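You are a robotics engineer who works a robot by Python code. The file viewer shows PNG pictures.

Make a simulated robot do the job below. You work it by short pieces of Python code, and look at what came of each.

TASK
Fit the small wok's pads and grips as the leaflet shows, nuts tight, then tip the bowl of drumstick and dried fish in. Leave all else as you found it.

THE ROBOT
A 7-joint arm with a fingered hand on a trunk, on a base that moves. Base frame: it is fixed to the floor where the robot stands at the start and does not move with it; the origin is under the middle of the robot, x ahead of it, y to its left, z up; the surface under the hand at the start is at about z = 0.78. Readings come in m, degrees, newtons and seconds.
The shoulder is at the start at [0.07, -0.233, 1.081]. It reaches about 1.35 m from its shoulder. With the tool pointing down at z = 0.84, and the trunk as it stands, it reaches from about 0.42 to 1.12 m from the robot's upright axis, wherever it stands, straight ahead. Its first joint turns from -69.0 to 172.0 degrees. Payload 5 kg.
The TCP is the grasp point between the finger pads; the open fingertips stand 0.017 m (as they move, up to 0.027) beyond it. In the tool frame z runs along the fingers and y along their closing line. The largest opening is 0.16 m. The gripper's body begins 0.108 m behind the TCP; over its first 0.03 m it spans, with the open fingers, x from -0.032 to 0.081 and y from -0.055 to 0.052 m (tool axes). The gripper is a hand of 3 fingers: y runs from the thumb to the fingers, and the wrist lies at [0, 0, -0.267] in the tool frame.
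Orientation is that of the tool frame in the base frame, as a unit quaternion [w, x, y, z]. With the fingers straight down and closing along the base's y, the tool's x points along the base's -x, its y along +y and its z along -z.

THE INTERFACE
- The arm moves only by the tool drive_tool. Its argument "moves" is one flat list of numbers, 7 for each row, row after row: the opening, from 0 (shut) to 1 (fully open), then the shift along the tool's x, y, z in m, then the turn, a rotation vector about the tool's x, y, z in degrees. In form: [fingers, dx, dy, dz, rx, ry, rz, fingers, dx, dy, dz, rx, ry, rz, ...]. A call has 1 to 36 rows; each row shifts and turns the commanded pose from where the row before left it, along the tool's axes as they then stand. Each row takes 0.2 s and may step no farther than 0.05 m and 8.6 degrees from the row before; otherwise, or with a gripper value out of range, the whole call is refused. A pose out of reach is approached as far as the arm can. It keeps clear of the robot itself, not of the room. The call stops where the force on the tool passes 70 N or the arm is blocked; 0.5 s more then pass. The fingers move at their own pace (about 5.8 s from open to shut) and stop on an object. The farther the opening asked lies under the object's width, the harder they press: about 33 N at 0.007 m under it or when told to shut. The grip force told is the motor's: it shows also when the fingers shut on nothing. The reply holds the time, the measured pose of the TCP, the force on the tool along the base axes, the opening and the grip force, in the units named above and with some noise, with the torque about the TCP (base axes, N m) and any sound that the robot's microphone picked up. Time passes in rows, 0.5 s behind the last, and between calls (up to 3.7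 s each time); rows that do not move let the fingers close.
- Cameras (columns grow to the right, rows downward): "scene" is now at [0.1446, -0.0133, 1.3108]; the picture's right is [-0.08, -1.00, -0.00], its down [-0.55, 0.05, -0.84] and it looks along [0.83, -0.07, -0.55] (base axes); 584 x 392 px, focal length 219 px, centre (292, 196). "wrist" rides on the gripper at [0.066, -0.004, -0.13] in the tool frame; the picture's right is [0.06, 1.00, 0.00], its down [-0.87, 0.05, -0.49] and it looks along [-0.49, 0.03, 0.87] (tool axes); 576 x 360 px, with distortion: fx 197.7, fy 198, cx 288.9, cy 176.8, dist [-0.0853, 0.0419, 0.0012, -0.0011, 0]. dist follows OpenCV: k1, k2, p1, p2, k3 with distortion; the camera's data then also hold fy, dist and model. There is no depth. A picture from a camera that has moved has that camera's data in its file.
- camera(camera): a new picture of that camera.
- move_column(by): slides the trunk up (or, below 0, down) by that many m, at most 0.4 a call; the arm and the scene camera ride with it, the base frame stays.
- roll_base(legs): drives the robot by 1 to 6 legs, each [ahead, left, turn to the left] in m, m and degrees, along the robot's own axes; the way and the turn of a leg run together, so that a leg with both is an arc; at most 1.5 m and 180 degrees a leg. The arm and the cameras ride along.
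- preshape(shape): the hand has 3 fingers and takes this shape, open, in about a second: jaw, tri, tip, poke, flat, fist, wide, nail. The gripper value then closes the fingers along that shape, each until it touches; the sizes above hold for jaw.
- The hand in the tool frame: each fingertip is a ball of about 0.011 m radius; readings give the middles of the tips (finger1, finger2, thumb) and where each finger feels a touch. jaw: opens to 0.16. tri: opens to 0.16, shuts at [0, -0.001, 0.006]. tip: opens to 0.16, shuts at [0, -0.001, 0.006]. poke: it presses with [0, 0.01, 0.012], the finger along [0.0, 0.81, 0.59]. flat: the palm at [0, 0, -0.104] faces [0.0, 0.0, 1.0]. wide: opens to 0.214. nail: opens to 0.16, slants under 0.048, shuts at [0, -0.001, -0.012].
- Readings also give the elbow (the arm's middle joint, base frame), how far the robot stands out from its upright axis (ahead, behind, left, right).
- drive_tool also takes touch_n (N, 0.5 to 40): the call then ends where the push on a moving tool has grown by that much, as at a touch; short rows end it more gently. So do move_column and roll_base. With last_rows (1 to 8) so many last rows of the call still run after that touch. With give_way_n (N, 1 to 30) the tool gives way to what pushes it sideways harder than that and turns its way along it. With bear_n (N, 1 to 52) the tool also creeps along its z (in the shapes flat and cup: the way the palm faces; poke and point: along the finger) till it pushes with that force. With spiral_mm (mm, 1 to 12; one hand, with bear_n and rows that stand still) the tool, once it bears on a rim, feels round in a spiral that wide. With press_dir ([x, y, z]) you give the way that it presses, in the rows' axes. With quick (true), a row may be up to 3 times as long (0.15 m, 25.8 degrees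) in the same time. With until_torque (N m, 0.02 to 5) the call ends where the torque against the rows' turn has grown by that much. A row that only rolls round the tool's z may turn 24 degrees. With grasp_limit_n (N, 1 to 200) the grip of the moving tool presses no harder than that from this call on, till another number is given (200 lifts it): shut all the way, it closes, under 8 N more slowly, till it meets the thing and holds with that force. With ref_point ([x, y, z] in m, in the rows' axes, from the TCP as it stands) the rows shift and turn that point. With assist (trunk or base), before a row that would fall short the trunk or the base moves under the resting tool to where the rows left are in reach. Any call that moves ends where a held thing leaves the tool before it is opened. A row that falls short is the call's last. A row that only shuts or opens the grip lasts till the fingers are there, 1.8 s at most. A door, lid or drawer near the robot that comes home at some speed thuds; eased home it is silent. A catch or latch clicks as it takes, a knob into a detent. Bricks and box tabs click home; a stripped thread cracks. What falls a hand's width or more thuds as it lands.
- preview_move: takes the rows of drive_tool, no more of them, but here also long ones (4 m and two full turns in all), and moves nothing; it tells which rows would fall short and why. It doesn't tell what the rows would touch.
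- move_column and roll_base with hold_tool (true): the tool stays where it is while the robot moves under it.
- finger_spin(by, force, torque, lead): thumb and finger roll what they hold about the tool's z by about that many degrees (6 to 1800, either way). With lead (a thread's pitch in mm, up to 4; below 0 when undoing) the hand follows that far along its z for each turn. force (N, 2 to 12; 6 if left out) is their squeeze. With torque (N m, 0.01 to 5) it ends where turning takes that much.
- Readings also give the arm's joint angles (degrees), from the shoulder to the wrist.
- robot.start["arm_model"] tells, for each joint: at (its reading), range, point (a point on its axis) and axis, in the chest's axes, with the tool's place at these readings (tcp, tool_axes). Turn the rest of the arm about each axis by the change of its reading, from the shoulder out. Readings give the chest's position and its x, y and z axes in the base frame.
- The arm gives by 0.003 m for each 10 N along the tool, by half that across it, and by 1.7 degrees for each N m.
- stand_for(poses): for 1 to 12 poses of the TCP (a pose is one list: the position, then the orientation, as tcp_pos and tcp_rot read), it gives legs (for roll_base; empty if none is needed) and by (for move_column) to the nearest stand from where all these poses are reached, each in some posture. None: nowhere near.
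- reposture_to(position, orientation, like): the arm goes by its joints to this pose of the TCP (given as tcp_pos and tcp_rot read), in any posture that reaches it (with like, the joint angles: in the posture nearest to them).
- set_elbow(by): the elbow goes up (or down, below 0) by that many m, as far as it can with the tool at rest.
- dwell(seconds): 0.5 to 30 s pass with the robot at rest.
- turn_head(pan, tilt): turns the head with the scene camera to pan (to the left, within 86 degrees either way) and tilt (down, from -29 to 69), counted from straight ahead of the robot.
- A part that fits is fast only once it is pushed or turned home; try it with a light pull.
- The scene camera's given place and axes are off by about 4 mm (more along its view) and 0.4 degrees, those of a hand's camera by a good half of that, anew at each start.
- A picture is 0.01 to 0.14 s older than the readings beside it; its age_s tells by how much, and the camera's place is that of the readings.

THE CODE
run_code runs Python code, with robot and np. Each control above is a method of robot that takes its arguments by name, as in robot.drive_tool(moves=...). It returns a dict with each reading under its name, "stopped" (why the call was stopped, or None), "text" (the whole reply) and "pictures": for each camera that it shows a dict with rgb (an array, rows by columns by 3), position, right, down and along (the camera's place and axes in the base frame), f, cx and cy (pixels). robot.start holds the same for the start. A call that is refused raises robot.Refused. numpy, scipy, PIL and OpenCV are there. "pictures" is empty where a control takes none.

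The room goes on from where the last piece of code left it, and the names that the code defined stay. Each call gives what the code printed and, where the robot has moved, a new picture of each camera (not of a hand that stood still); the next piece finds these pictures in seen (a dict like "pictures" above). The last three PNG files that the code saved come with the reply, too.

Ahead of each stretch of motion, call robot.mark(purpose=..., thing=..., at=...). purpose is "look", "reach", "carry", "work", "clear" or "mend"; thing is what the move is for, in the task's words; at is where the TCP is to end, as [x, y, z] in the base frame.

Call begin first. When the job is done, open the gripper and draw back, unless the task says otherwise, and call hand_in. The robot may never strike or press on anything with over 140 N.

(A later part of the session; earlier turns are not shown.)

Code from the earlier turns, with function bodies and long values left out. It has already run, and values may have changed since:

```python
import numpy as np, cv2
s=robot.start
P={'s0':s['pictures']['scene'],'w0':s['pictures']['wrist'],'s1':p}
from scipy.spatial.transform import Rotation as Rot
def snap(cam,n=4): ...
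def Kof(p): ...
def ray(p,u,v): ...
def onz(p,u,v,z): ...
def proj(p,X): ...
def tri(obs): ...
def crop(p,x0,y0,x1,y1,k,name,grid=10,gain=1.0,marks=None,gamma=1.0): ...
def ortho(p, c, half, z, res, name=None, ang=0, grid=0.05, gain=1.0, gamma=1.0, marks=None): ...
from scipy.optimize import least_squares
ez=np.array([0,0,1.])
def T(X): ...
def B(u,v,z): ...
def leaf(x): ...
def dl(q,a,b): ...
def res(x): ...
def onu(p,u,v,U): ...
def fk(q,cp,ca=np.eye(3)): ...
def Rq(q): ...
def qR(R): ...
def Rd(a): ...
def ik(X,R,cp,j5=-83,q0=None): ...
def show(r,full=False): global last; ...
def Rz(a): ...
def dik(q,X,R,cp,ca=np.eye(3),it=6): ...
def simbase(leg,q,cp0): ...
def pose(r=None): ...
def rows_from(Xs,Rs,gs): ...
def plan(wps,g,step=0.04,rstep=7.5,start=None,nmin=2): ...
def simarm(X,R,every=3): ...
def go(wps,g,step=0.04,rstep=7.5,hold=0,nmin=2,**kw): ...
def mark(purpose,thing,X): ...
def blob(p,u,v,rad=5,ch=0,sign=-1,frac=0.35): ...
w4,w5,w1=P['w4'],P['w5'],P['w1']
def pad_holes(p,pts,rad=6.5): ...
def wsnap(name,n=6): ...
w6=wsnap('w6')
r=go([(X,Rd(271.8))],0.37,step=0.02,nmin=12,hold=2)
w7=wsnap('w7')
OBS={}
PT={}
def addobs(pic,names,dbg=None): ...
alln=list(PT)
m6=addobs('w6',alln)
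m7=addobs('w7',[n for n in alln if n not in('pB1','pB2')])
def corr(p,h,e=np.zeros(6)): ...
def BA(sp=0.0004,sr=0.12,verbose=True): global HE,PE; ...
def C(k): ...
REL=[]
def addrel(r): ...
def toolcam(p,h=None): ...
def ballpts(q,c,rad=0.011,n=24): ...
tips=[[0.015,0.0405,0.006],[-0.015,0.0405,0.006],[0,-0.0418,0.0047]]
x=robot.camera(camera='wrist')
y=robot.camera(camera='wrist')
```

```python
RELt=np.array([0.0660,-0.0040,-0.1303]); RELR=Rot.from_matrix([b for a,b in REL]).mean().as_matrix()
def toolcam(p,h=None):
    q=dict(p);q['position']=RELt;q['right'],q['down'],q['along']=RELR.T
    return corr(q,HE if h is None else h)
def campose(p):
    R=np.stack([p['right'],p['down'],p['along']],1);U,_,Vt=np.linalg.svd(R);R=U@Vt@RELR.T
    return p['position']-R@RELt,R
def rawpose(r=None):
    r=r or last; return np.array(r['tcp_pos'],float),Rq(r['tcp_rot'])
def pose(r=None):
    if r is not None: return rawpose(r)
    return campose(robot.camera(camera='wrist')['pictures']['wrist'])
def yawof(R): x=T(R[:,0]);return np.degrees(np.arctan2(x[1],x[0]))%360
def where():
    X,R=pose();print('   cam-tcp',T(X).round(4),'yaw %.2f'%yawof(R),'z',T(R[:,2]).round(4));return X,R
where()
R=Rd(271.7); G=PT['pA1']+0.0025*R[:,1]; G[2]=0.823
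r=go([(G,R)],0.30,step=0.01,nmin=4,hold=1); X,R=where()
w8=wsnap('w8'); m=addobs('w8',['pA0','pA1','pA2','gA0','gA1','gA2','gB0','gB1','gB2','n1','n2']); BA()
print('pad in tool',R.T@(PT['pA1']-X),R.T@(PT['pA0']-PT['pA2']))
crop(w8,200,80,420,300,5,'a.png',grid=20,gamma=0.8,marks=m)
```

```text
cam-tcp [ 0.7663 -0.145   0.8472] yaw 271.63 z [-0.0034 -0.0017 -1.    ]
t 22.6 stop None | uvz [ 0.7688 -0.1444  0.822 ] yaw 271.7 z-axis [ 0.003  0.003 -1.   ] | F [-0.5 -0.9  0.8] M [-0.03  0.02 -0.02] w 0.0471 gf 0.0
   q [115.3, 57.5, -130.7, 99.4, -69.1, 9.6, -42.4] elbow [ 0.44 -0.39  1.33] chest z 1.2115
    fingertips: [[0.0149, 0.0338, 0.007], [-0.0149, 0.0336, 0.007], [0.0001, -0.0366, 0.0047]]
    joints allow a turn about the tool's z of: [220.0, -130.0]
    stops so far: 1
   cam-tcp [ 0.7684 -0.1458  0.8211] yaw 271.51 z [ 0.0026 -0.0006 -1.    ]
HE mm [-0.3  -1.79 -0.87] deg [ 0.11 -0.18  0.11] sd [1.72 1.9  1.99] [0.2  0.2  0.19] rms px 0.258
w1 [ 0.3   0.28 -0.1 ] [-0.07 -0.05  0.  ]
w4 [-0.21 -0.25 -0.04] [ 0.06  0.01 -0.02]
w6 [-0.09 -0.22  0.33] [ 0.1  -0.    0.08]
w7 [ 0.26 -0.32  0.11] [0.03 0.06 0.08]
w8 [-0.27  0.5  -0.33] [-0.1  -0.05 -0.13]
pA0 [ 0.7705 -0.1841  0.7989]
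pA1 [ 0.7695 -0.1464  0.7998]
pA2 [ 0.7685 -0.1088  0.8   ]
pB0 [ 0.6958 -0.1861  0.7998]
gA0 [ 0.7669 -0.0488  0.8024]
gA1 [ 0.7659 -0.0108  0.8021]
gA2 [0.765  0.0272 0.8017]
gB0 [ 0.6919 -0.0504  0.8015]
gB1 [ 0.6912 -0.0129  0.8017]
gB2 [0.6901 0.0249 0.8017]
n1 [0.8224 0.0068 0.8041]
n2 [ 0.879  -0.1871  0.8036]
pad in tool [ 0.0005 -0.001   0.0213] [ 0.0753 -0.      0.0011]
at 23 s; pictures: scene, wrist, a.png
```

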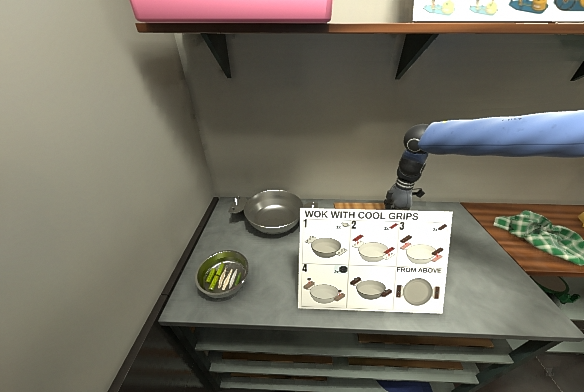

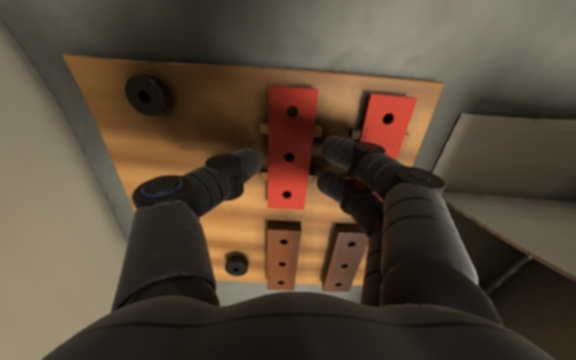

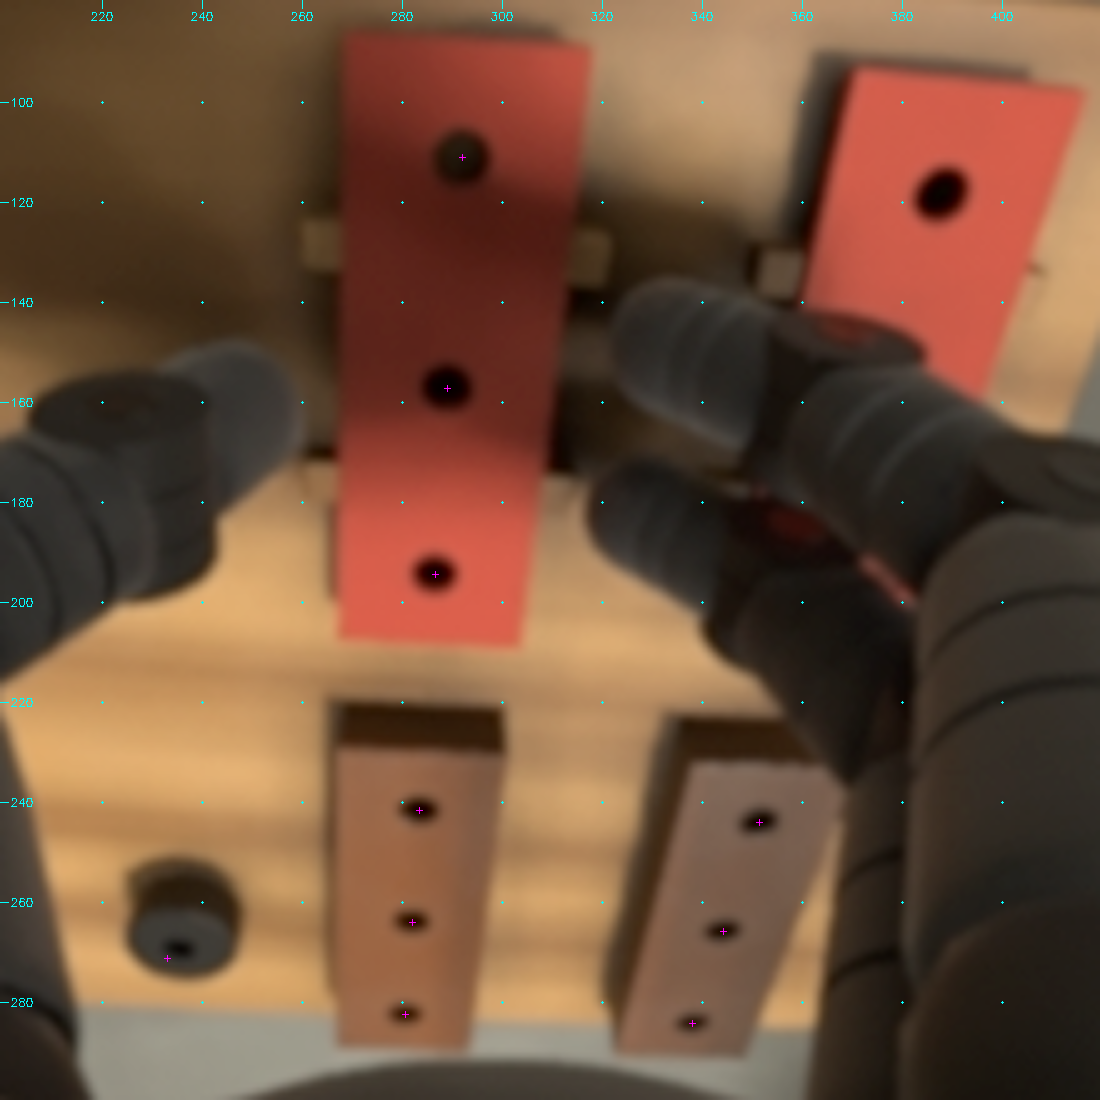

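```python
del OBS['n1']['w8']
BA(sp=0.0006,sr=0.12,verbose=False)
print([np.linalg.norm(PT[k+'0']-PT[k+'2'])/2 for k in ('pA','gA','gB')],[PT[k+'1'][2] for k in ('pA','gA','gB')])
SP=0.038
def plate_in_tool(p,uv,level=True,x0=(0,0,0.01,0,0)):
    q=toolcam(p); up=campose(p)[1].T@ez
    def pts(x):
        d=np.array([np.cos(x[3])*np.cos(x[4]),np.sin(x[3])*np.cos(x[4]),np.sin(x[4])]);return x[:3]+np.array([1,0,-1])[:,None]*SP*d,d
    def res(x):
        Q,d=pts(x);return np.r_[(proj(q,Q)-np.array(uv)).ravel(),(d@up)*(100 if level else 0.1)]
    f=least_squares(res,np.array(x0,float),x_scale=0.001)
    print('   plate in tool mm',(f.x[:3]*1e3).round(2),'yaw %.2f pitch %.2f'%tuple(np.degrees(f.x[3:])),'res',f.fun.round(2));return f.x[:3],pts(f.x)[1]
c,d=plate_in_tool(w8,[OBS['pA%d'%i]['w8'] for i in range(3)])
X,R=pose()
G=X+R@np.array([c[0],c[1]+0.003,0]); G1=G.copy();G1[2]=X[2]-0.004; G2=G.copy();G2[2]=0.800
rows=rows_from([X,G1]+[G1+(G2-G1)*t for t in np.linspace(0,1,11)[1:]],[R]*12,[0.30]*12)
r=robot.drive_tool(moves=rows,touch_n=2.5); show(r); where()
w9=wsnap('w9'); crop(w9,200,80,420,260,6,'a.png',grid=20,gamma=0.7)
```

```text
HE mm [-0.59 -1.41 -0.71] deg [ 0.1  -0.16  0.11] sd [1.76 1.88 1.97] [0.21 0.2  0.2 ] rms px 0.189
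[np.float64(0.03759657391267418), np.float64(0.037979705282792056), np.float64(0.03772869384410106)] [np.float64(0.800135498817756), np.float64(0.8023012422443688), np.float64(0.802158367118817)]
   plate in tool mm [ 0.41 -0.76 22.76] yaw -0.02 pitch 0.03 res [ 0.01  0.06 -0.01 -0.14  0.01  0.09  0.01]
t 24.5 stop stopped in row 7: the force on the tool changed by as much as was asked; the commanded pose now lies on the row's line, as far along as the tool got | uvz [ 0.7672 -0.1457  0.8119] yaw 271.7 z-axis [ 0.003  0.001 -1.   ] | F [-0.1  0.4  0.4] M [-0.04 -0.01  0.01] w 0.0476 gf 0.1
   q [112.1, 58.6, -127.0, 99.2, -70.5, 7.9, -43.0] elbow [ 0.44 -0.39  1.31] chest z 1.2121
    fingertips: [[0.0149, 0.0338, 0.007], [-0.0149, 0.0336, 0.007], [0.0001, -0.0366, 0.0047]]
    joints allow a turn about the tool's z of: [220.0, -130.0]
    stops so far: 1
    stopped in row 7: the force on the tool changed by as much as was asked; the commanded pose now lies on the row's line, as far along as the tool got
   cam-tcp [ 0.768  -0.1445  0.8106] yaw 271.65 z [ 0.005 -0.001 -1.   ]
at 25 s; pictures: scene, wrist, a.png
```

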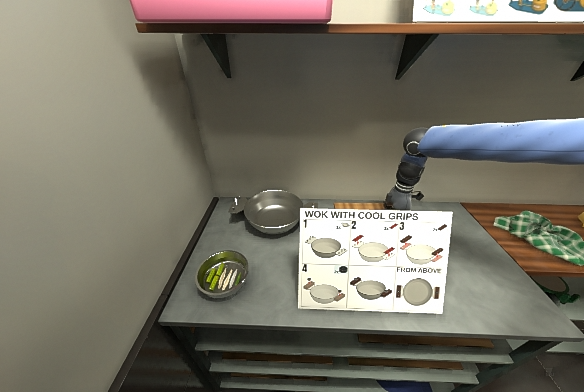

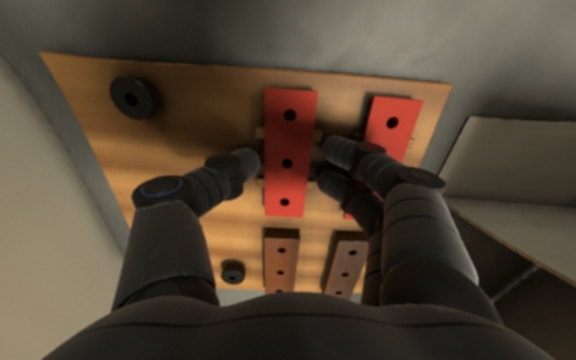

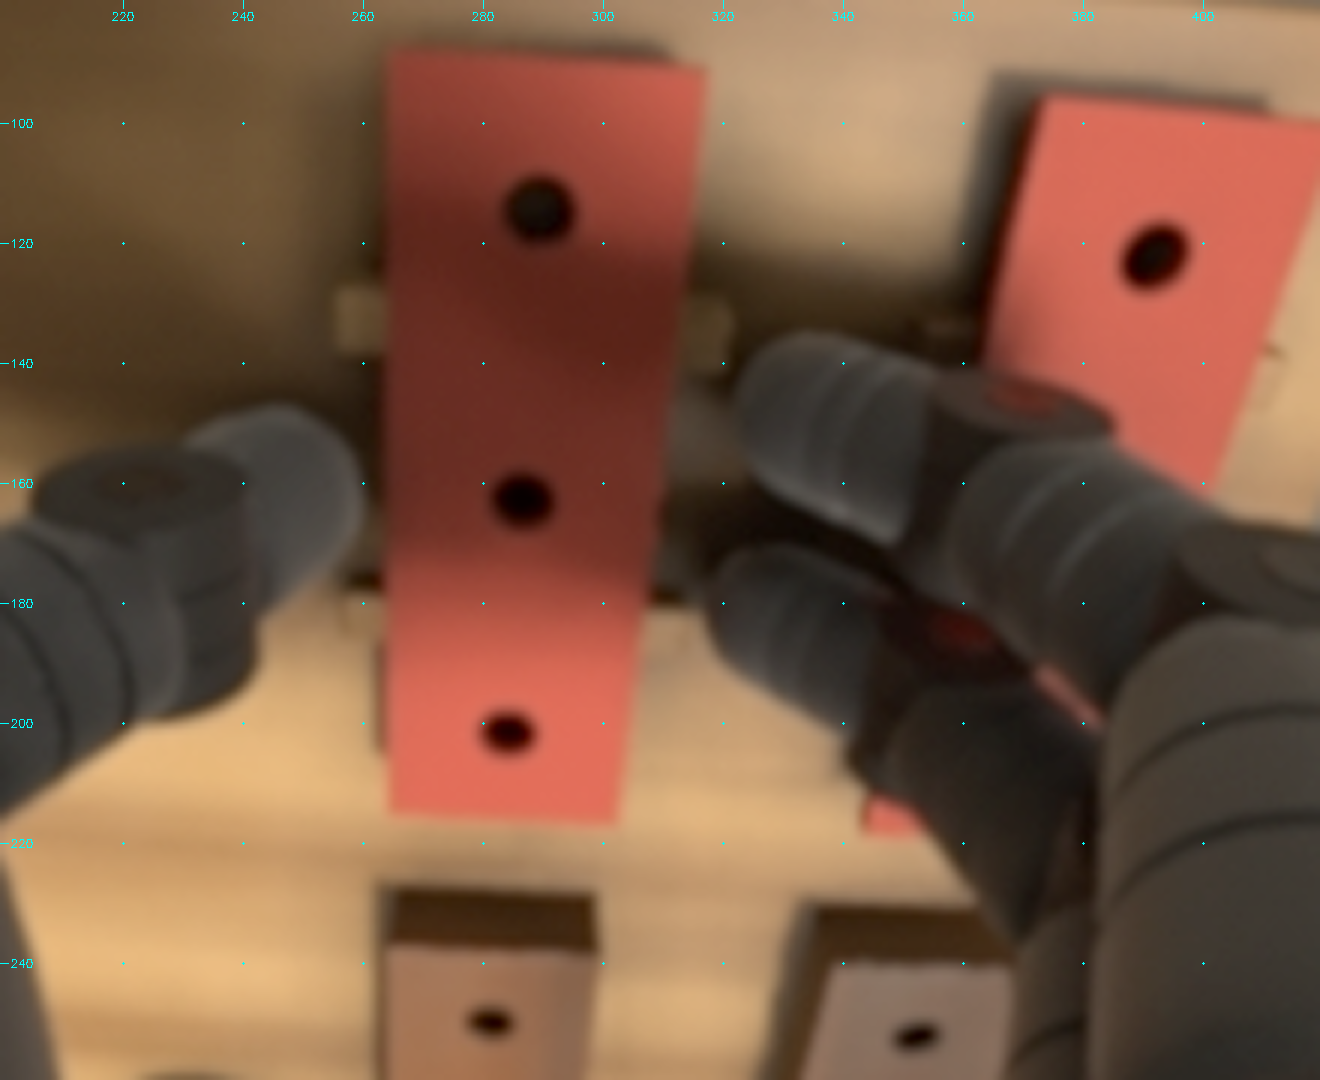

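```python
m=addobs('w9',['pA0','pA1','pA2','gA0','gA1','gB0','gB1','pB0'])
c,d=plate_in_tool(w9,m[:3])
q=toolcam(w9)
def onx(q,u,v,x):
    d=ray(q,u,v);return q['position']+d*(x-q['position'][0])/d[0]
print('knuckle',onx(q,369,147,0.026),onx(q,223,160.5,0.013))
BA(sp=0.0006,sr=0.12,verbose=True)
print(r['text'])
crop(w9,30,40,70,70,20,'a.png',grid=5);crop(w9,430,70,470,100,20,'b.png',grid=5);crop(w9,250,160,380,250,10,'c.png',gamma=0.7)
```

```text
plate in tool mm [-0.07 -2.57 11.76] yaw 0.04 pitch 0.05 res [ 0.    0.05 -0.01 -0.13  0.    0.08  0.01]
knuckle [ 0.026   0.0493 -0.012 ] [ 0.013  -0.0434 -0.0169]
HE mm [-0.4  -1.49 -0.78] deg [ 0.02 -0.19  0.08] sd [1.74 1.86 1.97] [0.21 0.2  0.19] rms px 0.175
w1 [ 0.52  0.46 -0.23] [-0.05 -0.05  0.01]
w4 [-0.34 -0.45  0.01] [ 0.04  0.03 -0.01]
w6 [-0.25 -0.3   0.59] [ 0.07 -0.02  0.06]
w7 [ 0.15 -0.23  0.43] [-0.02  0.    0.02]
w8 [-0.68  1.03 -0.18] [-0.05 -0.04 -0.1 ]
w9 [ 0.54 -0.41 -0.7 ] [0.01 0.04 0.04]
pA0 [ 0.771  -0.1831  0.7994]
pA1 [ 0.7699 -0.1455  0.8005]
pA2 [ 0.7689 -0.1081  0.8006]
pB0 [ 0.6964 -0.1852  0.7998]
gA0 [ 0.7673 -0.0481  0.8029]
gA1 [ 0.7663 -0.0101  0.8026]
gA2 [0.7653 0.0278 0.8024]
gB0 [ 0.6926 -0.0501  0.8024]
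gB1 [ 0.6917 -0.0124  0.8024]
gB2 [0.6905 0.0255 0.8022]
n1 [0.8221 0.0076 0.8052]
n2 [ 0.8792 -0.1861  0.8041]
t: 24.5
tcp_pos: [0.4678, -0.6253, 0.8119]
tcp_rot: [0.001, -0.417, 0.909, -0.001]
force: [0.2, 0.3, 0.4]
wrist_torque: [-0.03, 0.02, 0.01]
width: 0.0476
gripper_force: 0.1
shape: tip
fingertips: [[0.0149, 0.0338, 0.007], [-0.0149, 0.0336, 0.007], [0.0001, -0.0366, 0.0047]]
joint angles: [112.1, 58.6, -127.0, 99.2, -70.5, 7.9, -43.0]
elbow: [0.0602, -0.5879, 1.3118]
joints allow a turn about the tool's z of: [220.0, -130.0]
trunk travel left (down, up): [-0.603, 0.337]
robot x, y, heading: [0.119, 0.1982, -32.1]
stands out: [0.823, 0.28, 0.28, 0.801]
chest position: [0.1174, 0.1918, 1.2121]
chest axes: [[0.8456, -0.5337, -0.0041], [0.5337, 0.8456, 0.0055], [0.0005, -0.0068, 1.0]]
head pan, tilt: [-7.9, 36.0]
stops so far: 1
stopped in row 7: the force on the tool changed by as much as was asked; the commanded pose now lies on the row's line, as far along as the tool got
at 25 s; pictures: a.png, b.png, c.png
```

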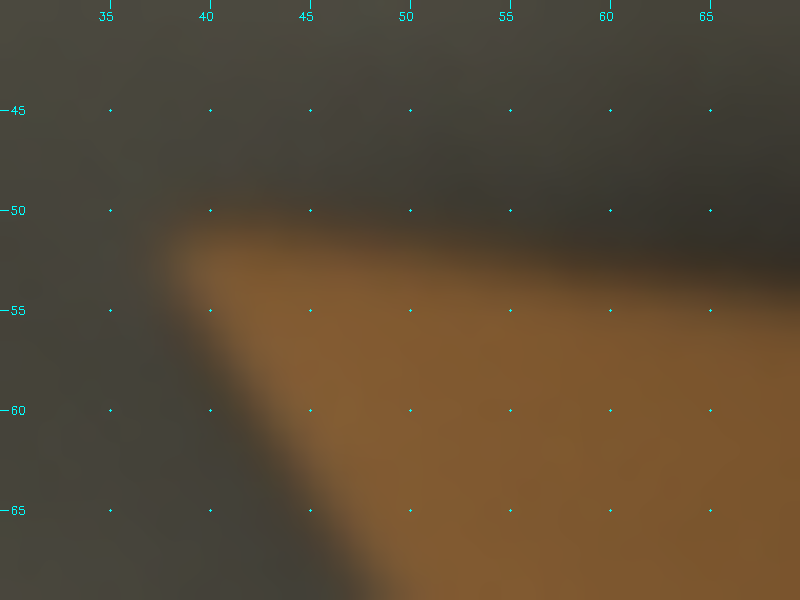

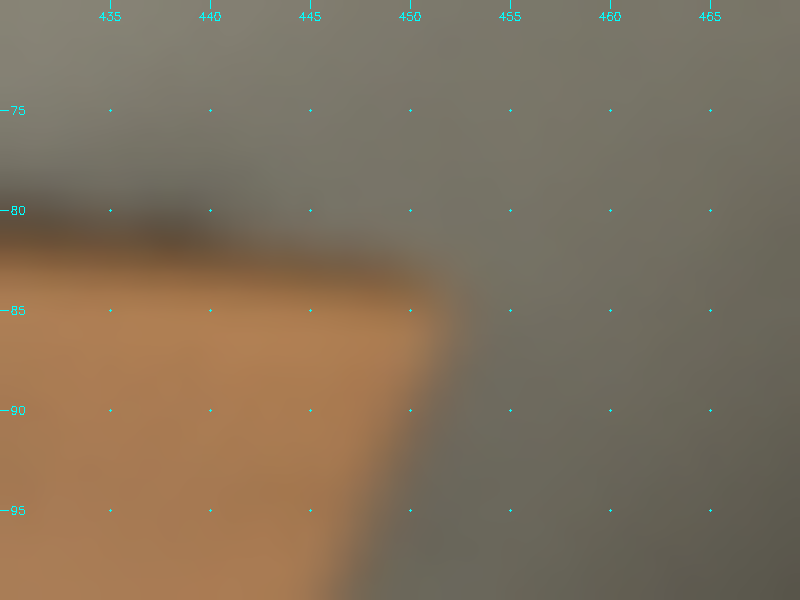

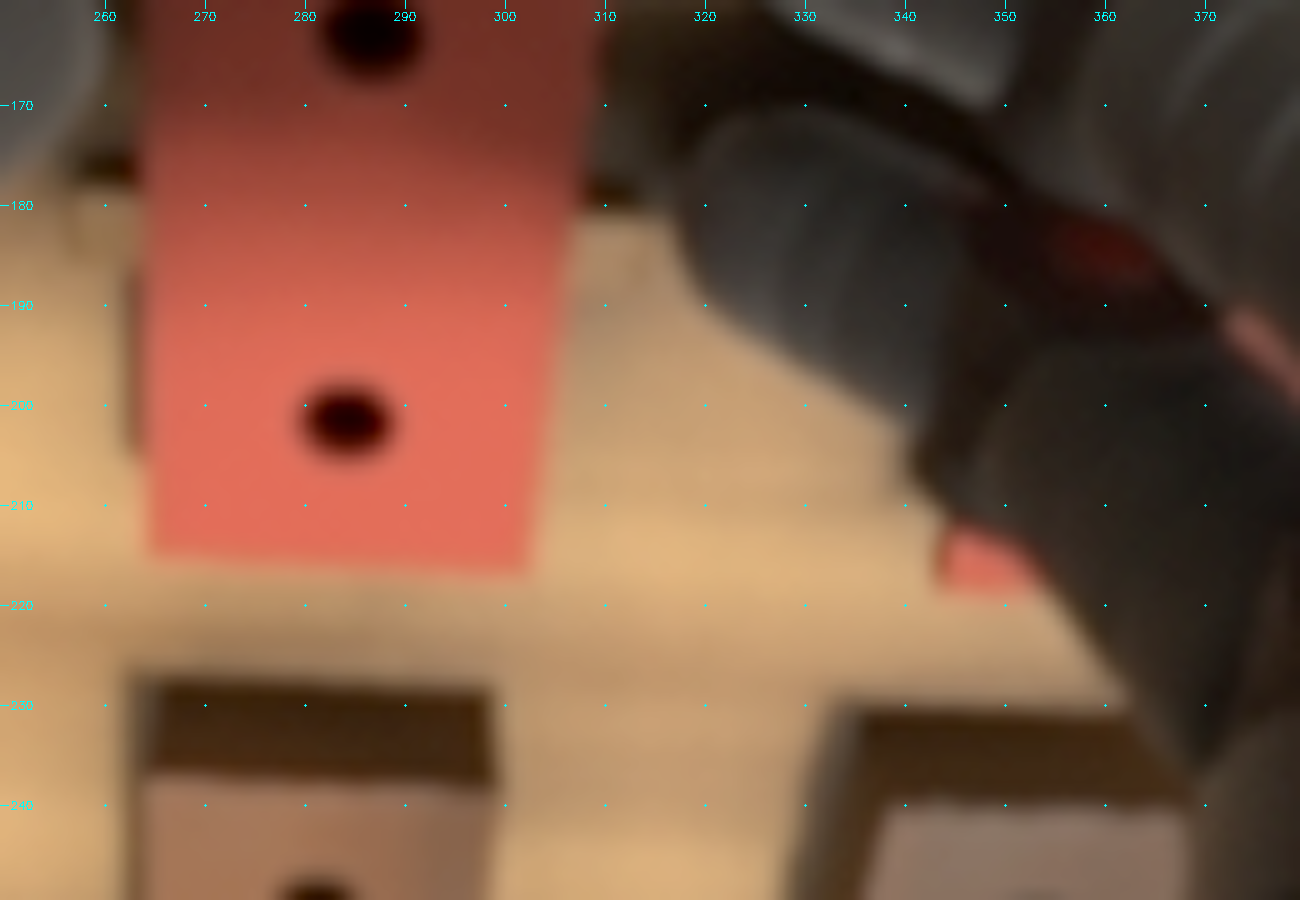

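```python
r=robot.drive_tool(moves=[0.30,0,0.0002,0.0012,0,0,0]*6,touch_n=5); show(r); where()
w10=wsnap('w10');m=addobs('w10',['pA0','pA1','pA2','gA0','gA1','gB0','gB1','pB0'])
c,d=plate_in_tool(w10,m[:3]); crop(w10,200,80,420,260,6,'a.png',grid=20,gamma=0.7)
```

```text
t 25.9 stop stopped in row 4: the force on the tool changed by as much as was asked; the commanded pose now lies on the row's line, as far along as the tool got | uvz [ 0.7662 -0.1435  0.8112] yaw 271.7 z-axis [ 0.003  0.001 -1.   ] | F [ 0.3  0.1 -0.5] M [ 0.01 -0.01 -0.02] w 0.0483 gf 0.1
   q [112.0, 58.6, -126.9, 99.3, -70.5, 7.9, -43.0] elbow [ 0.44 -0.39  1.31] chest z 1.2121
    fingertips: [[0.016, 0.0353, 0.0063], [-0.0146, 0.0353, 0.0073], [0.0001, -0.0366, 0.0047]]
    joints allow a turn about the tool's z of: [220.0, -130.0]
    stops so far: 1
    stopped in row 4: the force on the tool changed by as much as was asked; the commanded pose now lies on the row's line, as far along as the tool got
   cam-tcp [ 0.7671 -0.1452  0.8102] yaw 271.57 z [ 0.0036 -0.0013 -1.    ]
   plate in tool mm [ 0.16 -2.71 11.44] yaw 0.14 pitch 0.07 res [-0.    0.04  0.01 -0.1  -0.    0.07  0.01]
at 26 s; pictures: scene, wrist, a.png
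```

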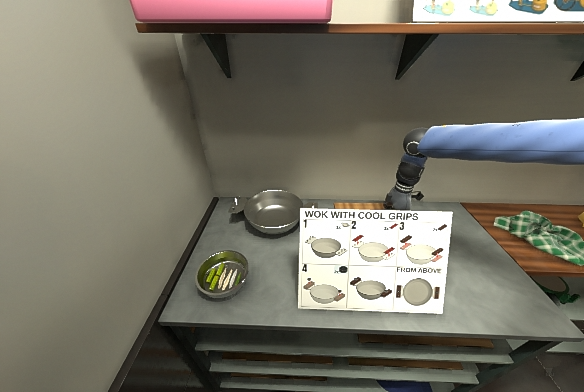

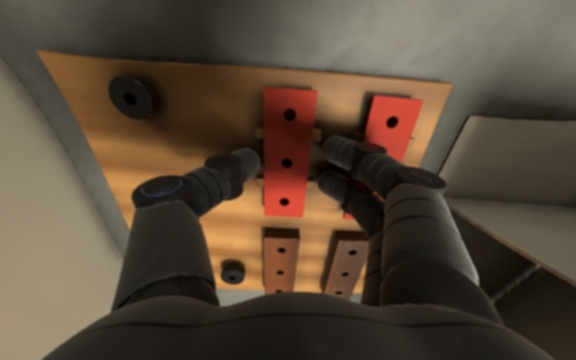

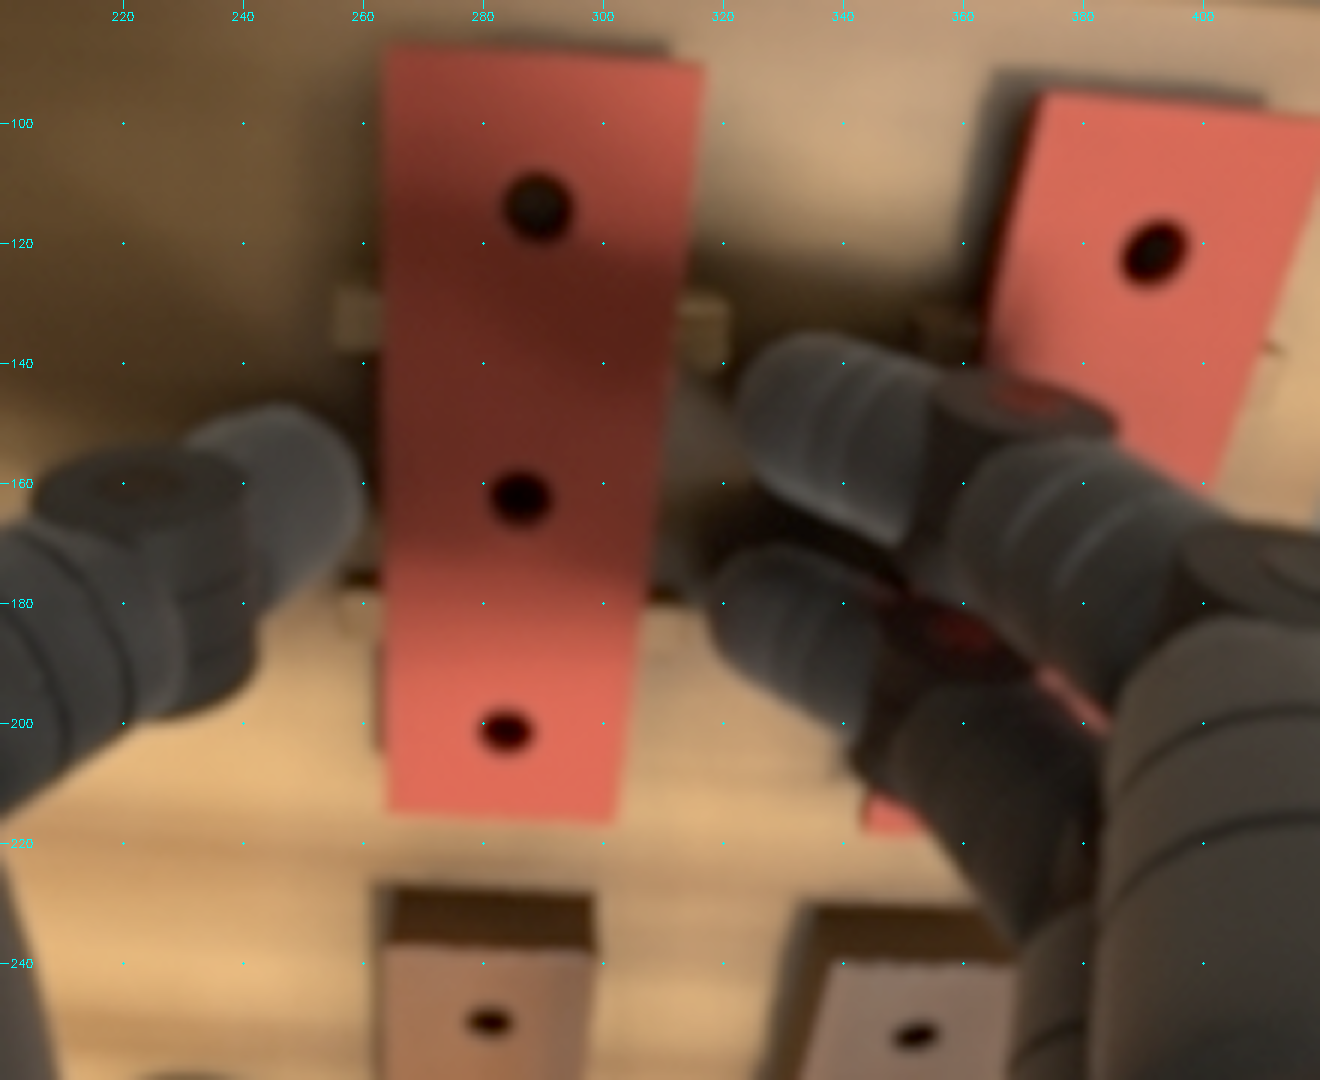

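```python
q=toolcam(w1)
tips=[[0.015,0.0905,0.0064],[-0.015,0.0905,0.0064],[0,-0.092,0.0047]]
crop(w1,130,120,440,210,6,'a.png',gamma=0.6,marks=np.vstack([ballpts(q,c,rr) for c,rr in zip(tips,(0.0105,0.0105,0.012))]))
tips=[[0.015,0.0345,0.0064],[-0.015,0.0345,0.0064],[0,-0.036,0.0047]]
crop(w10,220,120,370,220,11,'b.png',gamma=0.5,marks=np.vstack([ballpts(q,c,rr) for c,rr in zip(tips,(0.0105,0.0105,0.012))]))
X,e=tri([(C('w4'),336.5,118.5),(C('w6'),351,278.5)]);print('stand',T(X).round(4),e)
```

```text
stand [0.618  0.2288 0.774 ] [array([-0.1,  0.4]), array([ 0.2, -0.1])]
at 26 s; pictures: a.png, b.png
```

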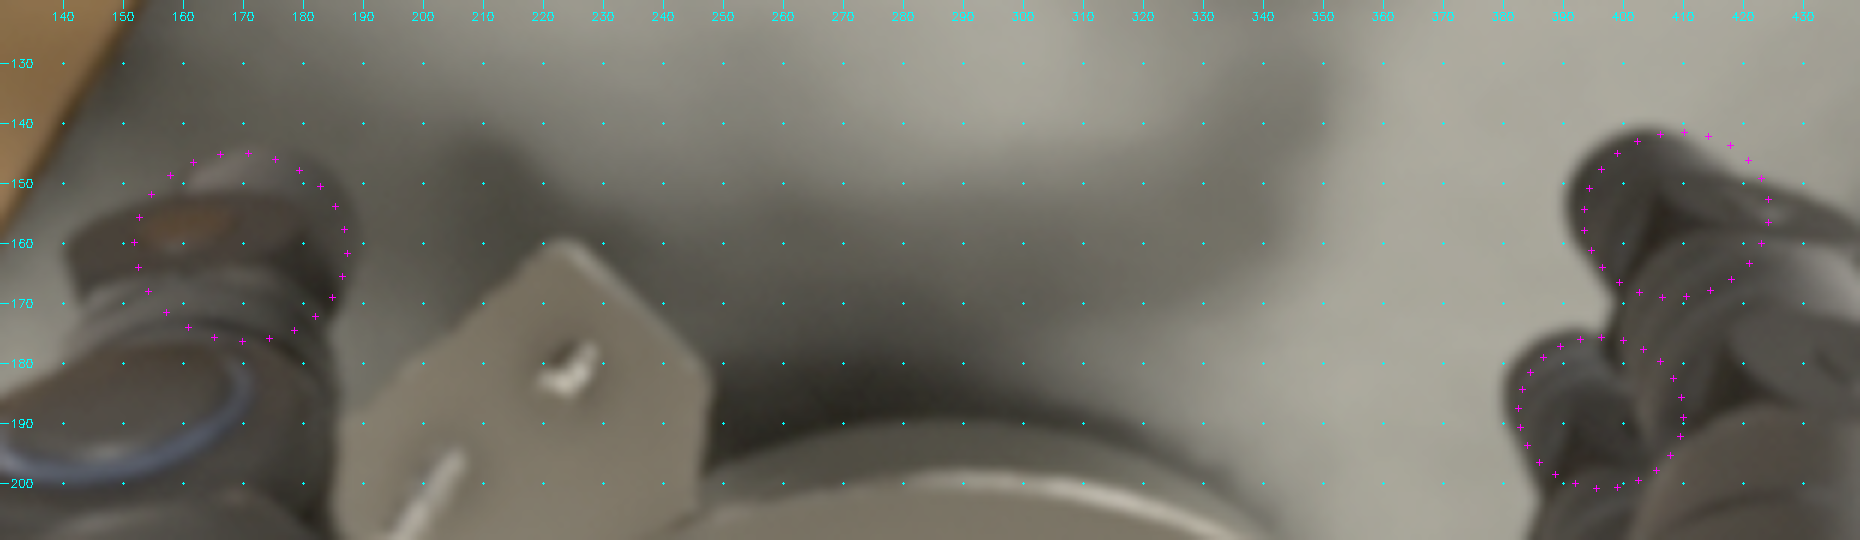

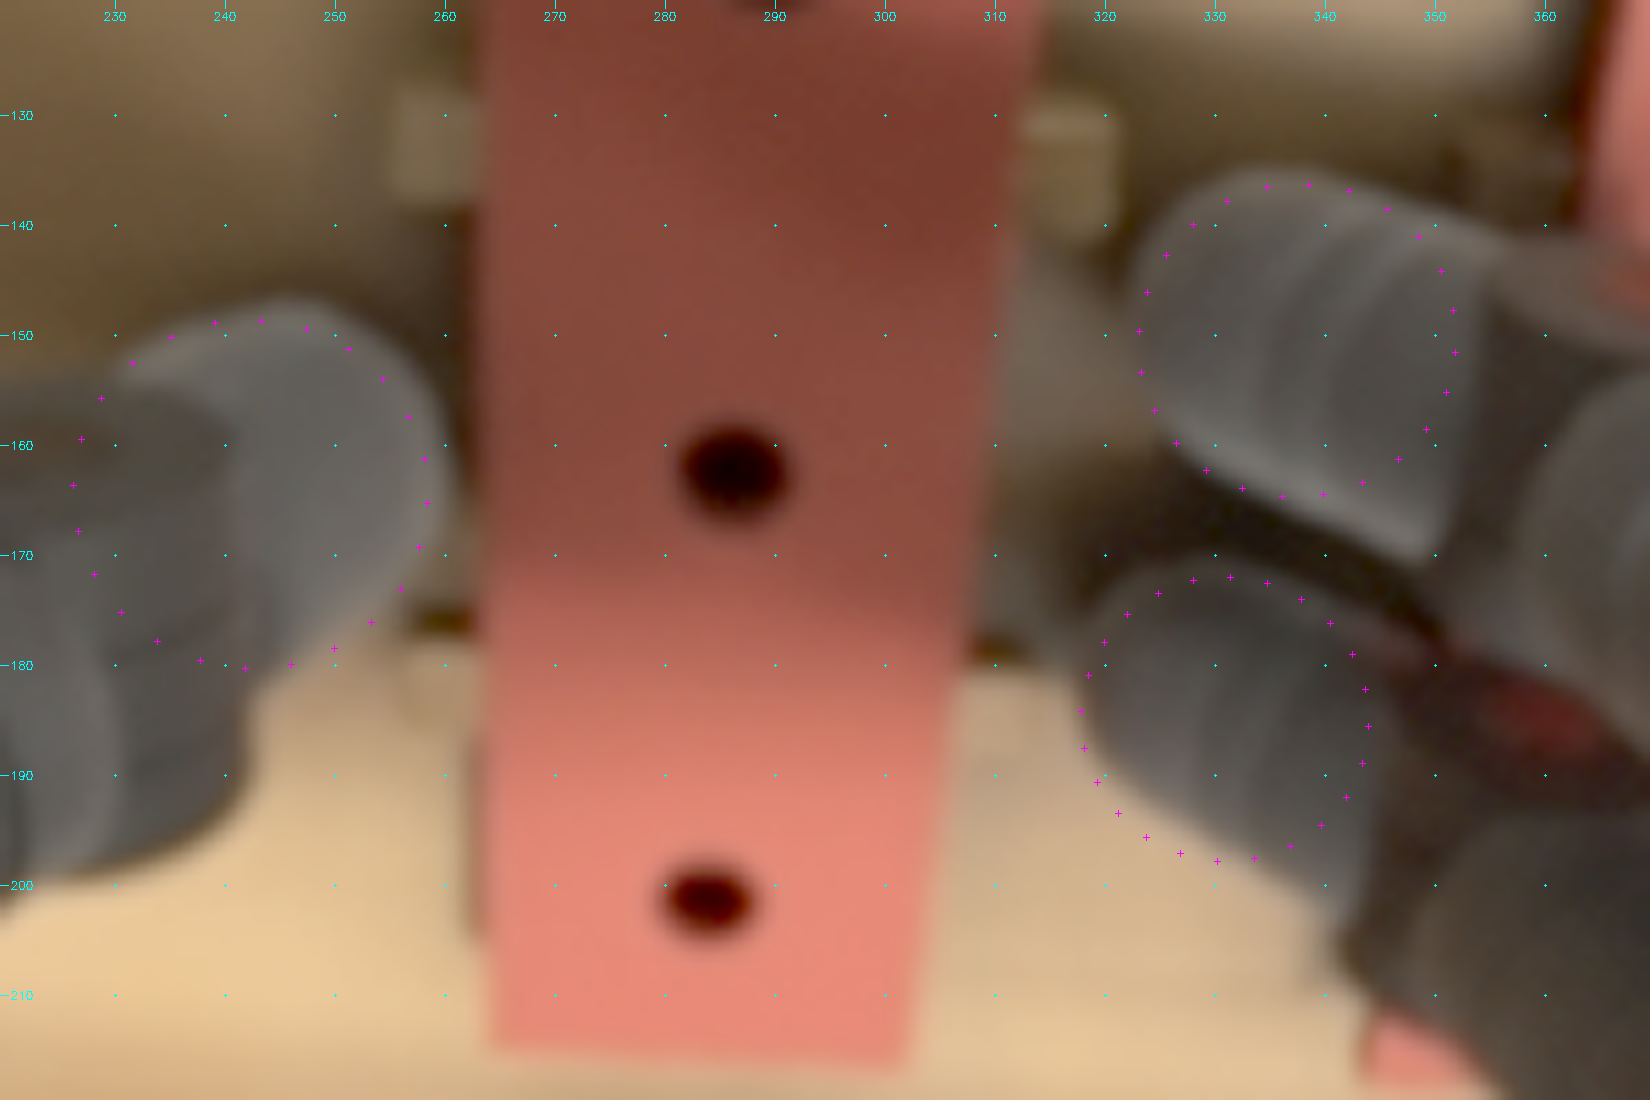

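```python
TIPX=np.array([[0.015,0.0905,0.0064],[-0.015,0.0905,0.0064],[0,-0.092,0.0047],[0.015,0.0345,0.0064],[-0.015,0.0345,0.0064],[0,-0.036,0.0047]])
TIPUV=proj(toolcam(w1),TIPX)+np.array([[-3,-1],[-2.6,-1.6],[2,-.8],[-.8,-1.2],[-.8,-1.5],[1.6,-1.3]])
def BA(sp=0.0006,sr=0.1,verbose=True):
    global HE,PE
    names=[n for n in OBS if len(OBS[n])>1]; pics=sorted({k for n in names for k in OBS[n]}); ix={n:i for i,n in enumerate(names)}
    def unpack(x): return x[:6],x[6:6+6*len(pics)].reshape(-1,6),x[6+6*len(pics):].reshape(-1,3)
    def res(x):
        h,e,X=unpack(x); out=[h[:3]/[0.002,0.002,0.004],h[3:]/np.radians(0.25),(e[:,:3]/sp).ravel(),(e[:,3:]/np.radians(sr)).ravel()]
        for j,k in enumerate(pics):
            idx=[i for i,n in enumerate(names) if k in OBS[n]]
            out.append(((proj(corr(P[k],h,e[j]),X[idx])-np.array([OBS[names[i]][k] for i in idx]))/0.25).ravel())
        out.append(((proj(toolcam(w1,h),TIPX)-TIPUV)/0.7).ravel())
        gz=X[[ix[n] for n in names if n[:2] in('gA','gB')],2]; pz=X[[ix[n] for n in names if n[:2] in('pA','pB')],2]
        out+= [(gz-gz.mean())/0.0002,(pz-pz.mean())/0.0002,[(gz.mean()-0.8066)/0.001]]
        return np.concatenate(out)
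    f=least_squares(res,np.r_[HE,np.concatenate([PE.get(k,np.zeros(6)) for k in pics]),np.concatenate([PT[n] for n in names])],x_scale=0.001,loss='soft_l1',f_scale=2)
    h,e,X=unpack(f.x); HE=h; PE=dict(zip(pics,e)); sd=np.sqrt(np.diag(np.linalg.inv(f.jac.T@f.jac)))
    for n,x in zip(names,X): PT[n]=x
    print('HE mm',(h[:3]*1e3).round(2),'deg',np.degrees(h[3:]).round(2),'sd',(sd[:3]*1e3).round(2),np.degrees(sd[3:6]).round(2),'rms px',(np.sqrt(np.mean(f.fun[6+6*len(pics):]**2))*0.25).round(3))
    if verbose:
        for n in names: print(n,T(PT[n]).round(4))
BA(); print([np.linalg.norm(PT[k+'0']-PT[k+'2'])/2 for k in ('pA','gA','gB')])
c,d=plate_in_tool(w10,m[:3])
dy=float(c[1]+0.0055)
r=robot.drive_tool(moves=[0.28,0,dy/2,-0.0002,0,0,0, 0.25,0,dy/2,0,0,0,0]+[0.15,0,0,0,0,0,0]*4,grasp_limit_n=12); show(r); where()
w11=wsnap('w11'); crop(w11,200,80,420,260,6,'a.png',grid=20,gamma=0.7)
```

```text
HE mm [-0.82 -0.57 -4.4 ] deg [-0.08 -0.05  0.09] sd [0.52 0.46 0.53] [0.15 0.14 0.1 ] rms px 0.163
pA0 [ 0.771  -0.1839  0.8034]
pA1 [ 0.7699 -0.146   0.8034]
pA2 [ 0.7688 -0.1083  0.8034]
pB0 [ 0.6964 -0.186   0.8034]
gA0 [ 0.7671 -0.0483  0.806 ]
gA1 [ 0.7661 -0.0103  0.8059]
gA2 [0.7651 0.0277 0.8059]
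gB0 [ 0.6923 -0.0505  0.8059]
gB1 [ 0.6914 -0.0127  0.8059]
gB2 [0.6901 0.0254 0.8059]
n1 [0.822  0.0075 0.8084]
n2 [ 0.8795 -0.1867  0.8068]
[np.float64(0.037827751440003825), np.float64(0.0379805571472027), np.float64(0.03793791060652389)]
   plate in tool mm [ 0.93 -2.79  7.63] yaw 0.07 pitch 0.07 res [-0.    0.04  0.   -0.09 -0.    0.06  0.01]
t 27.8 stop None | uvz [ 0.7643 -0.1444  0.8097] yaw 271.7 z-axis [ 0.003  0.003 -1.   ] | F [-1.7 -0.7  0.9] M [-0.   -0.06  0.01] w 0.0326 gf 11.3
   q [112.1, 58.9, -126.9, 99.7, -70.6, 7.7, -42.9] elbow [ 0.44 -0.4   1.31] chest z 1.2131
    mean force: [-0.93, 0.14, 0.84]
    fingertips: [[0.0154, 0.0276, 0.0064], [-0.0157, 0.0267, 0.0058], [-0.0002, -0.0266, 0.0039]]
    touch: [[0.015, 0.0188, 0.0058], [-0.0153, 0.0192, 0.0072], [0.0003, -0.0167, 0.0061]]
    joints allow a turn about the tool's z of: [220.0, -130.0]
    stops so far: 1
   cam-tcp [ 0.764  -0.1457  0.8109] yaw 271.62 z [ 0.005   0.0004 -1.    ]
at 28 s; pictures: scene, wrist, a.png
```

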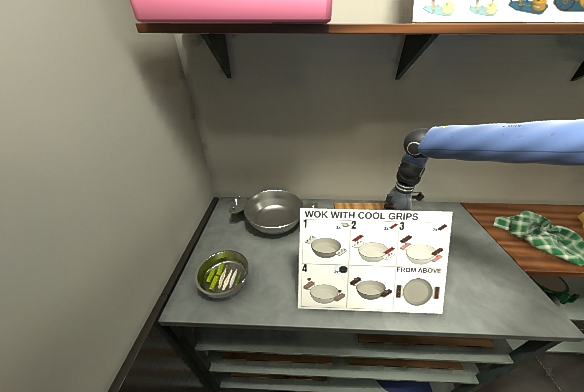

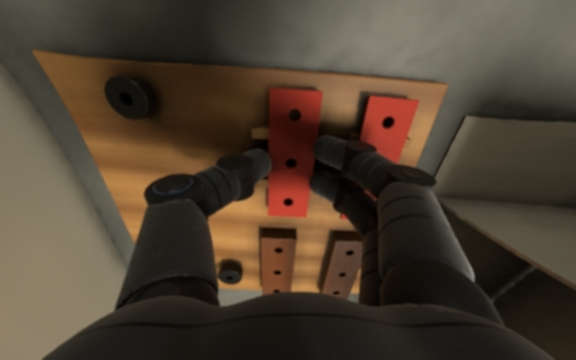

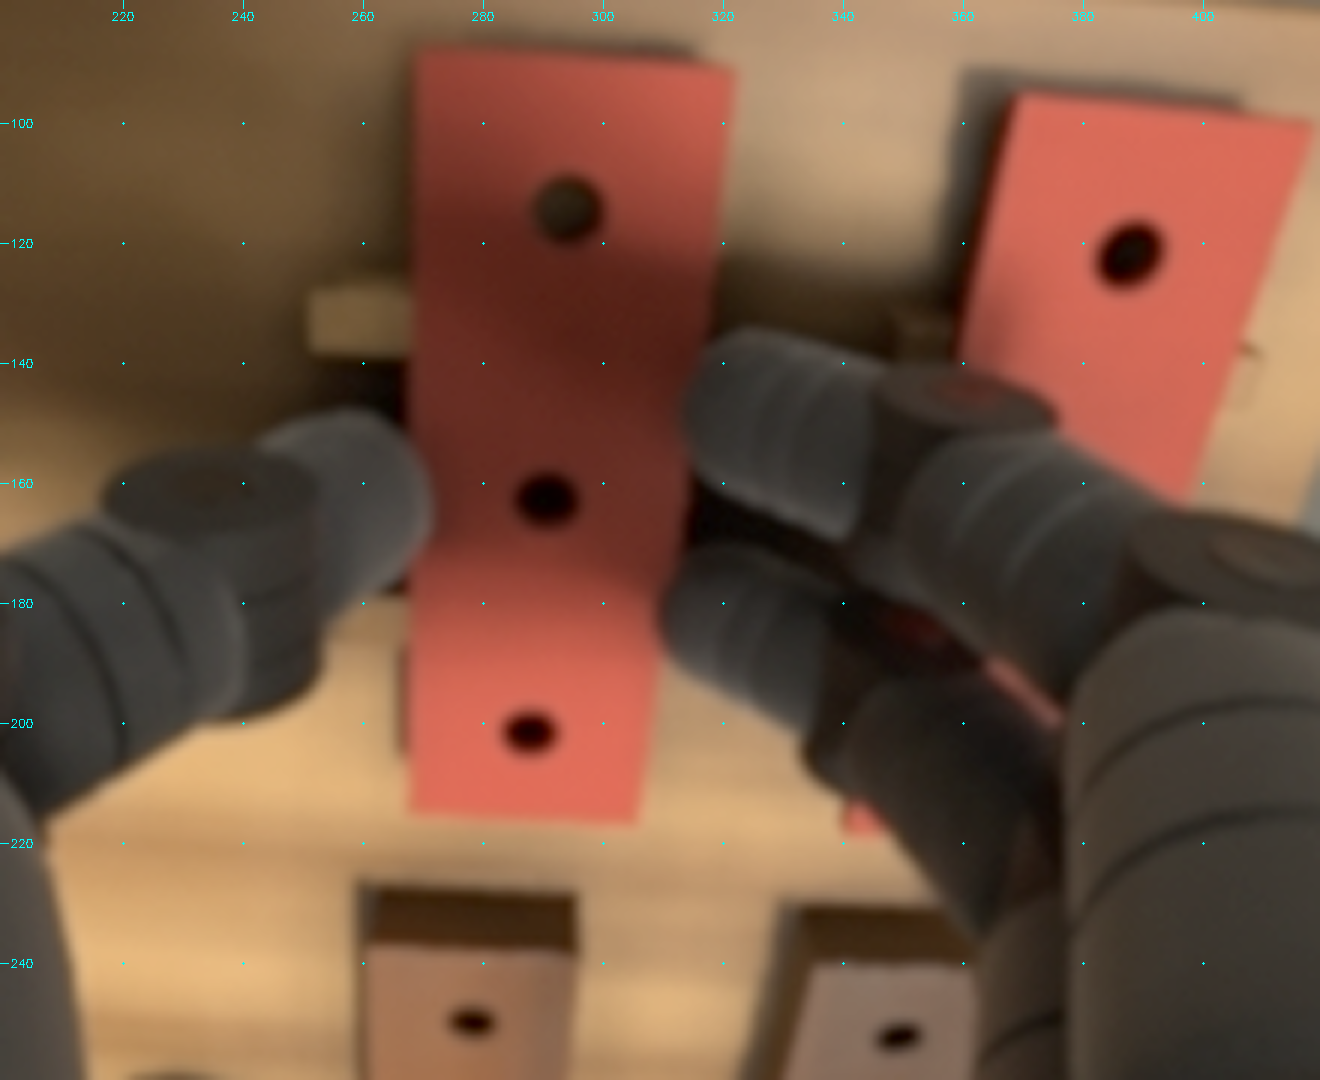

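```python
def held_holes(p,c=(0.001,0.001,0.008),red=True):
    q=toolcam(p);out=[]
    for k in (1,0,-1):
        Xk=np.array(c)+[k*SP,0,0];u,v=proj(q,Xk)[0];d=(Xk-q['position'])@q['along']
        out.append(blob(p,u,v,rad=0.004*198/d+3,ch=[1,-1,0] if red else 0)[1:])
    return out
c,d=plate_in_tool(w11,held_holes(w11))
for k,a,b in (('w4',(210,202),(231,184.5)),('w1',(203.5,196.5),(226,178))):
    print(T(onz(C(k),*a,0.856)),T(onz(C(k),*b,0.856)))
SN=onz(C('w4'),210,202,0.856)
X,R=pose(); t=T(X); Rn=Rd(173)
M=SN-0.06*Rn[:,0]-0.05*Rn[:,1]; M[2]=0.917
mark('carry','first pad',[SN[0],SN[1],0.875])
wps=[(X+[0,0,0.025],R),(B(t[0]+0.015,t[1]+0.05,0.885),Rd(255)),(M,Rn)]
rows,Xs,Rs=plan(wps,0.15,0.035,7.5); simarm(Xs,Rs,4)
r=go(wps,0.15,0.035,7.5); where()
w12=wsnap('w12',8); c,d=plate_in_tool(w12,held_holes(w12),level=False); crop(w12,240,10,460,220,6,'a.png',grid=10,gamma=0.8)
```

```text
plate in tool mm [0.95 0.68 7.62] yaw 0.02 pitch -0.02 res [-0.    0.01  0.   -0.04 -0.    0.02  0.  ]
[0.7927 0.1727 0.856 ] [0.7535 0.1758 0.856 ]
[0.7932 0.1719 0.856 ] [0.7514 0.1756 0.856 ]
0 [ 0.764 -0.146  0.811] [ 112.   59. -127.   99.  -70.    8.  -43.] el [ 0.44 -0.4   1.31] w5 [ 0.75 -0.14  1.17] w6 [ 0.76 -0.15  1.08] err 0.0
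4 [ 0.766 -0.137  0.854] [ 114.   58. -126.  100.  -73.   10.  -40.] el [ 0.44 -0.39  1.33] w5 [ 0.75 -0.13  1.21] w6 [ 0.77 -0.14  1.12] err 0.0
8 [ 0.784 -0.078  0.891] [ 114.   53. -122.   98.  -76.   12.  -16.] el [ 0.47 -0.36  1.34] w5 [ 0.77 -0.07  1.25] w6 [ 0.78 -0.08  1.16] err 0.0
12 [ 0.803 -0.019  0.905] [ 112.   48. -118.   96.  -77.   13.    9.] el [ 0.5  -0.32  1.35] w5 [ 0.79 -0.01  1.26] w6 [ 0.8  -0.02  1.17] err 0.0
16 [0.823 0.045 0.914] [ 110.   42. -115.   92.  -78.   14.   36.] el [ 0.54 -0.27  1.35] w5 [0.8  0.06 1.27] w6 [0.82 0.04 1.18] err 0.0
20 [0.845 0.111 0.917] [ 107.   36. -111.   87.  -80.   14.   65.] el [ 0.57 -0.21  1.34] w5 [0.82 0.12 1.28] w6 [0.84 0.11 1.18] err 0.0
21 [0.846 0.116 0.917] [ 107.   36. -111.   87.  -80.   14.   67.] el [ 0.57 -0.21  1.34] w5 [0.83 0.13 1.28] w6 [0.85 0.12 1.18] err 0.0
t 32.4 stop None | uvz [0.8457 0.1154 0.9189] yaw 173.4 z-axis [-0.005  0.003 -1.   ] | F [ 0.  -1.3 -0.4] M [-0.   -0.01  0.06] w 0.0323 gf 12.4
   q [113.1, 34.0, -120.7, 88.9, -73.0, 19.1, 69.3] elbow [ 0.56 -0.19  1.39] chest z 1.2122
    fingertips: [[0.0154, 0.0276, 0.0064], [-0.0157, 0.0267, 0.0058], [-0.0002, -0.0266, 0.0039]]
    touch: [[0.0153, 0.0174, 0.0061], [-0.015, 0.0183, 0.0066], [0.0007, -0.0178, 0.0066]]
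    joints allow a turn about the tool's z of: [100.0, -250.0]
    stops so far: 1
   cam-tcp [0.8447 0.1162 0.919 ] yaw 173.40 z [-0.002   0.0006 -1.    ]
   plate in tool mm [0.87 0.3  8.54] yaw 0.10 pitch -0.37 res [ 0.04  0.   -0.1  -0.01  0.05  0.    0.  ]
at 32 s; pictures: scene, wrist, a.png
```

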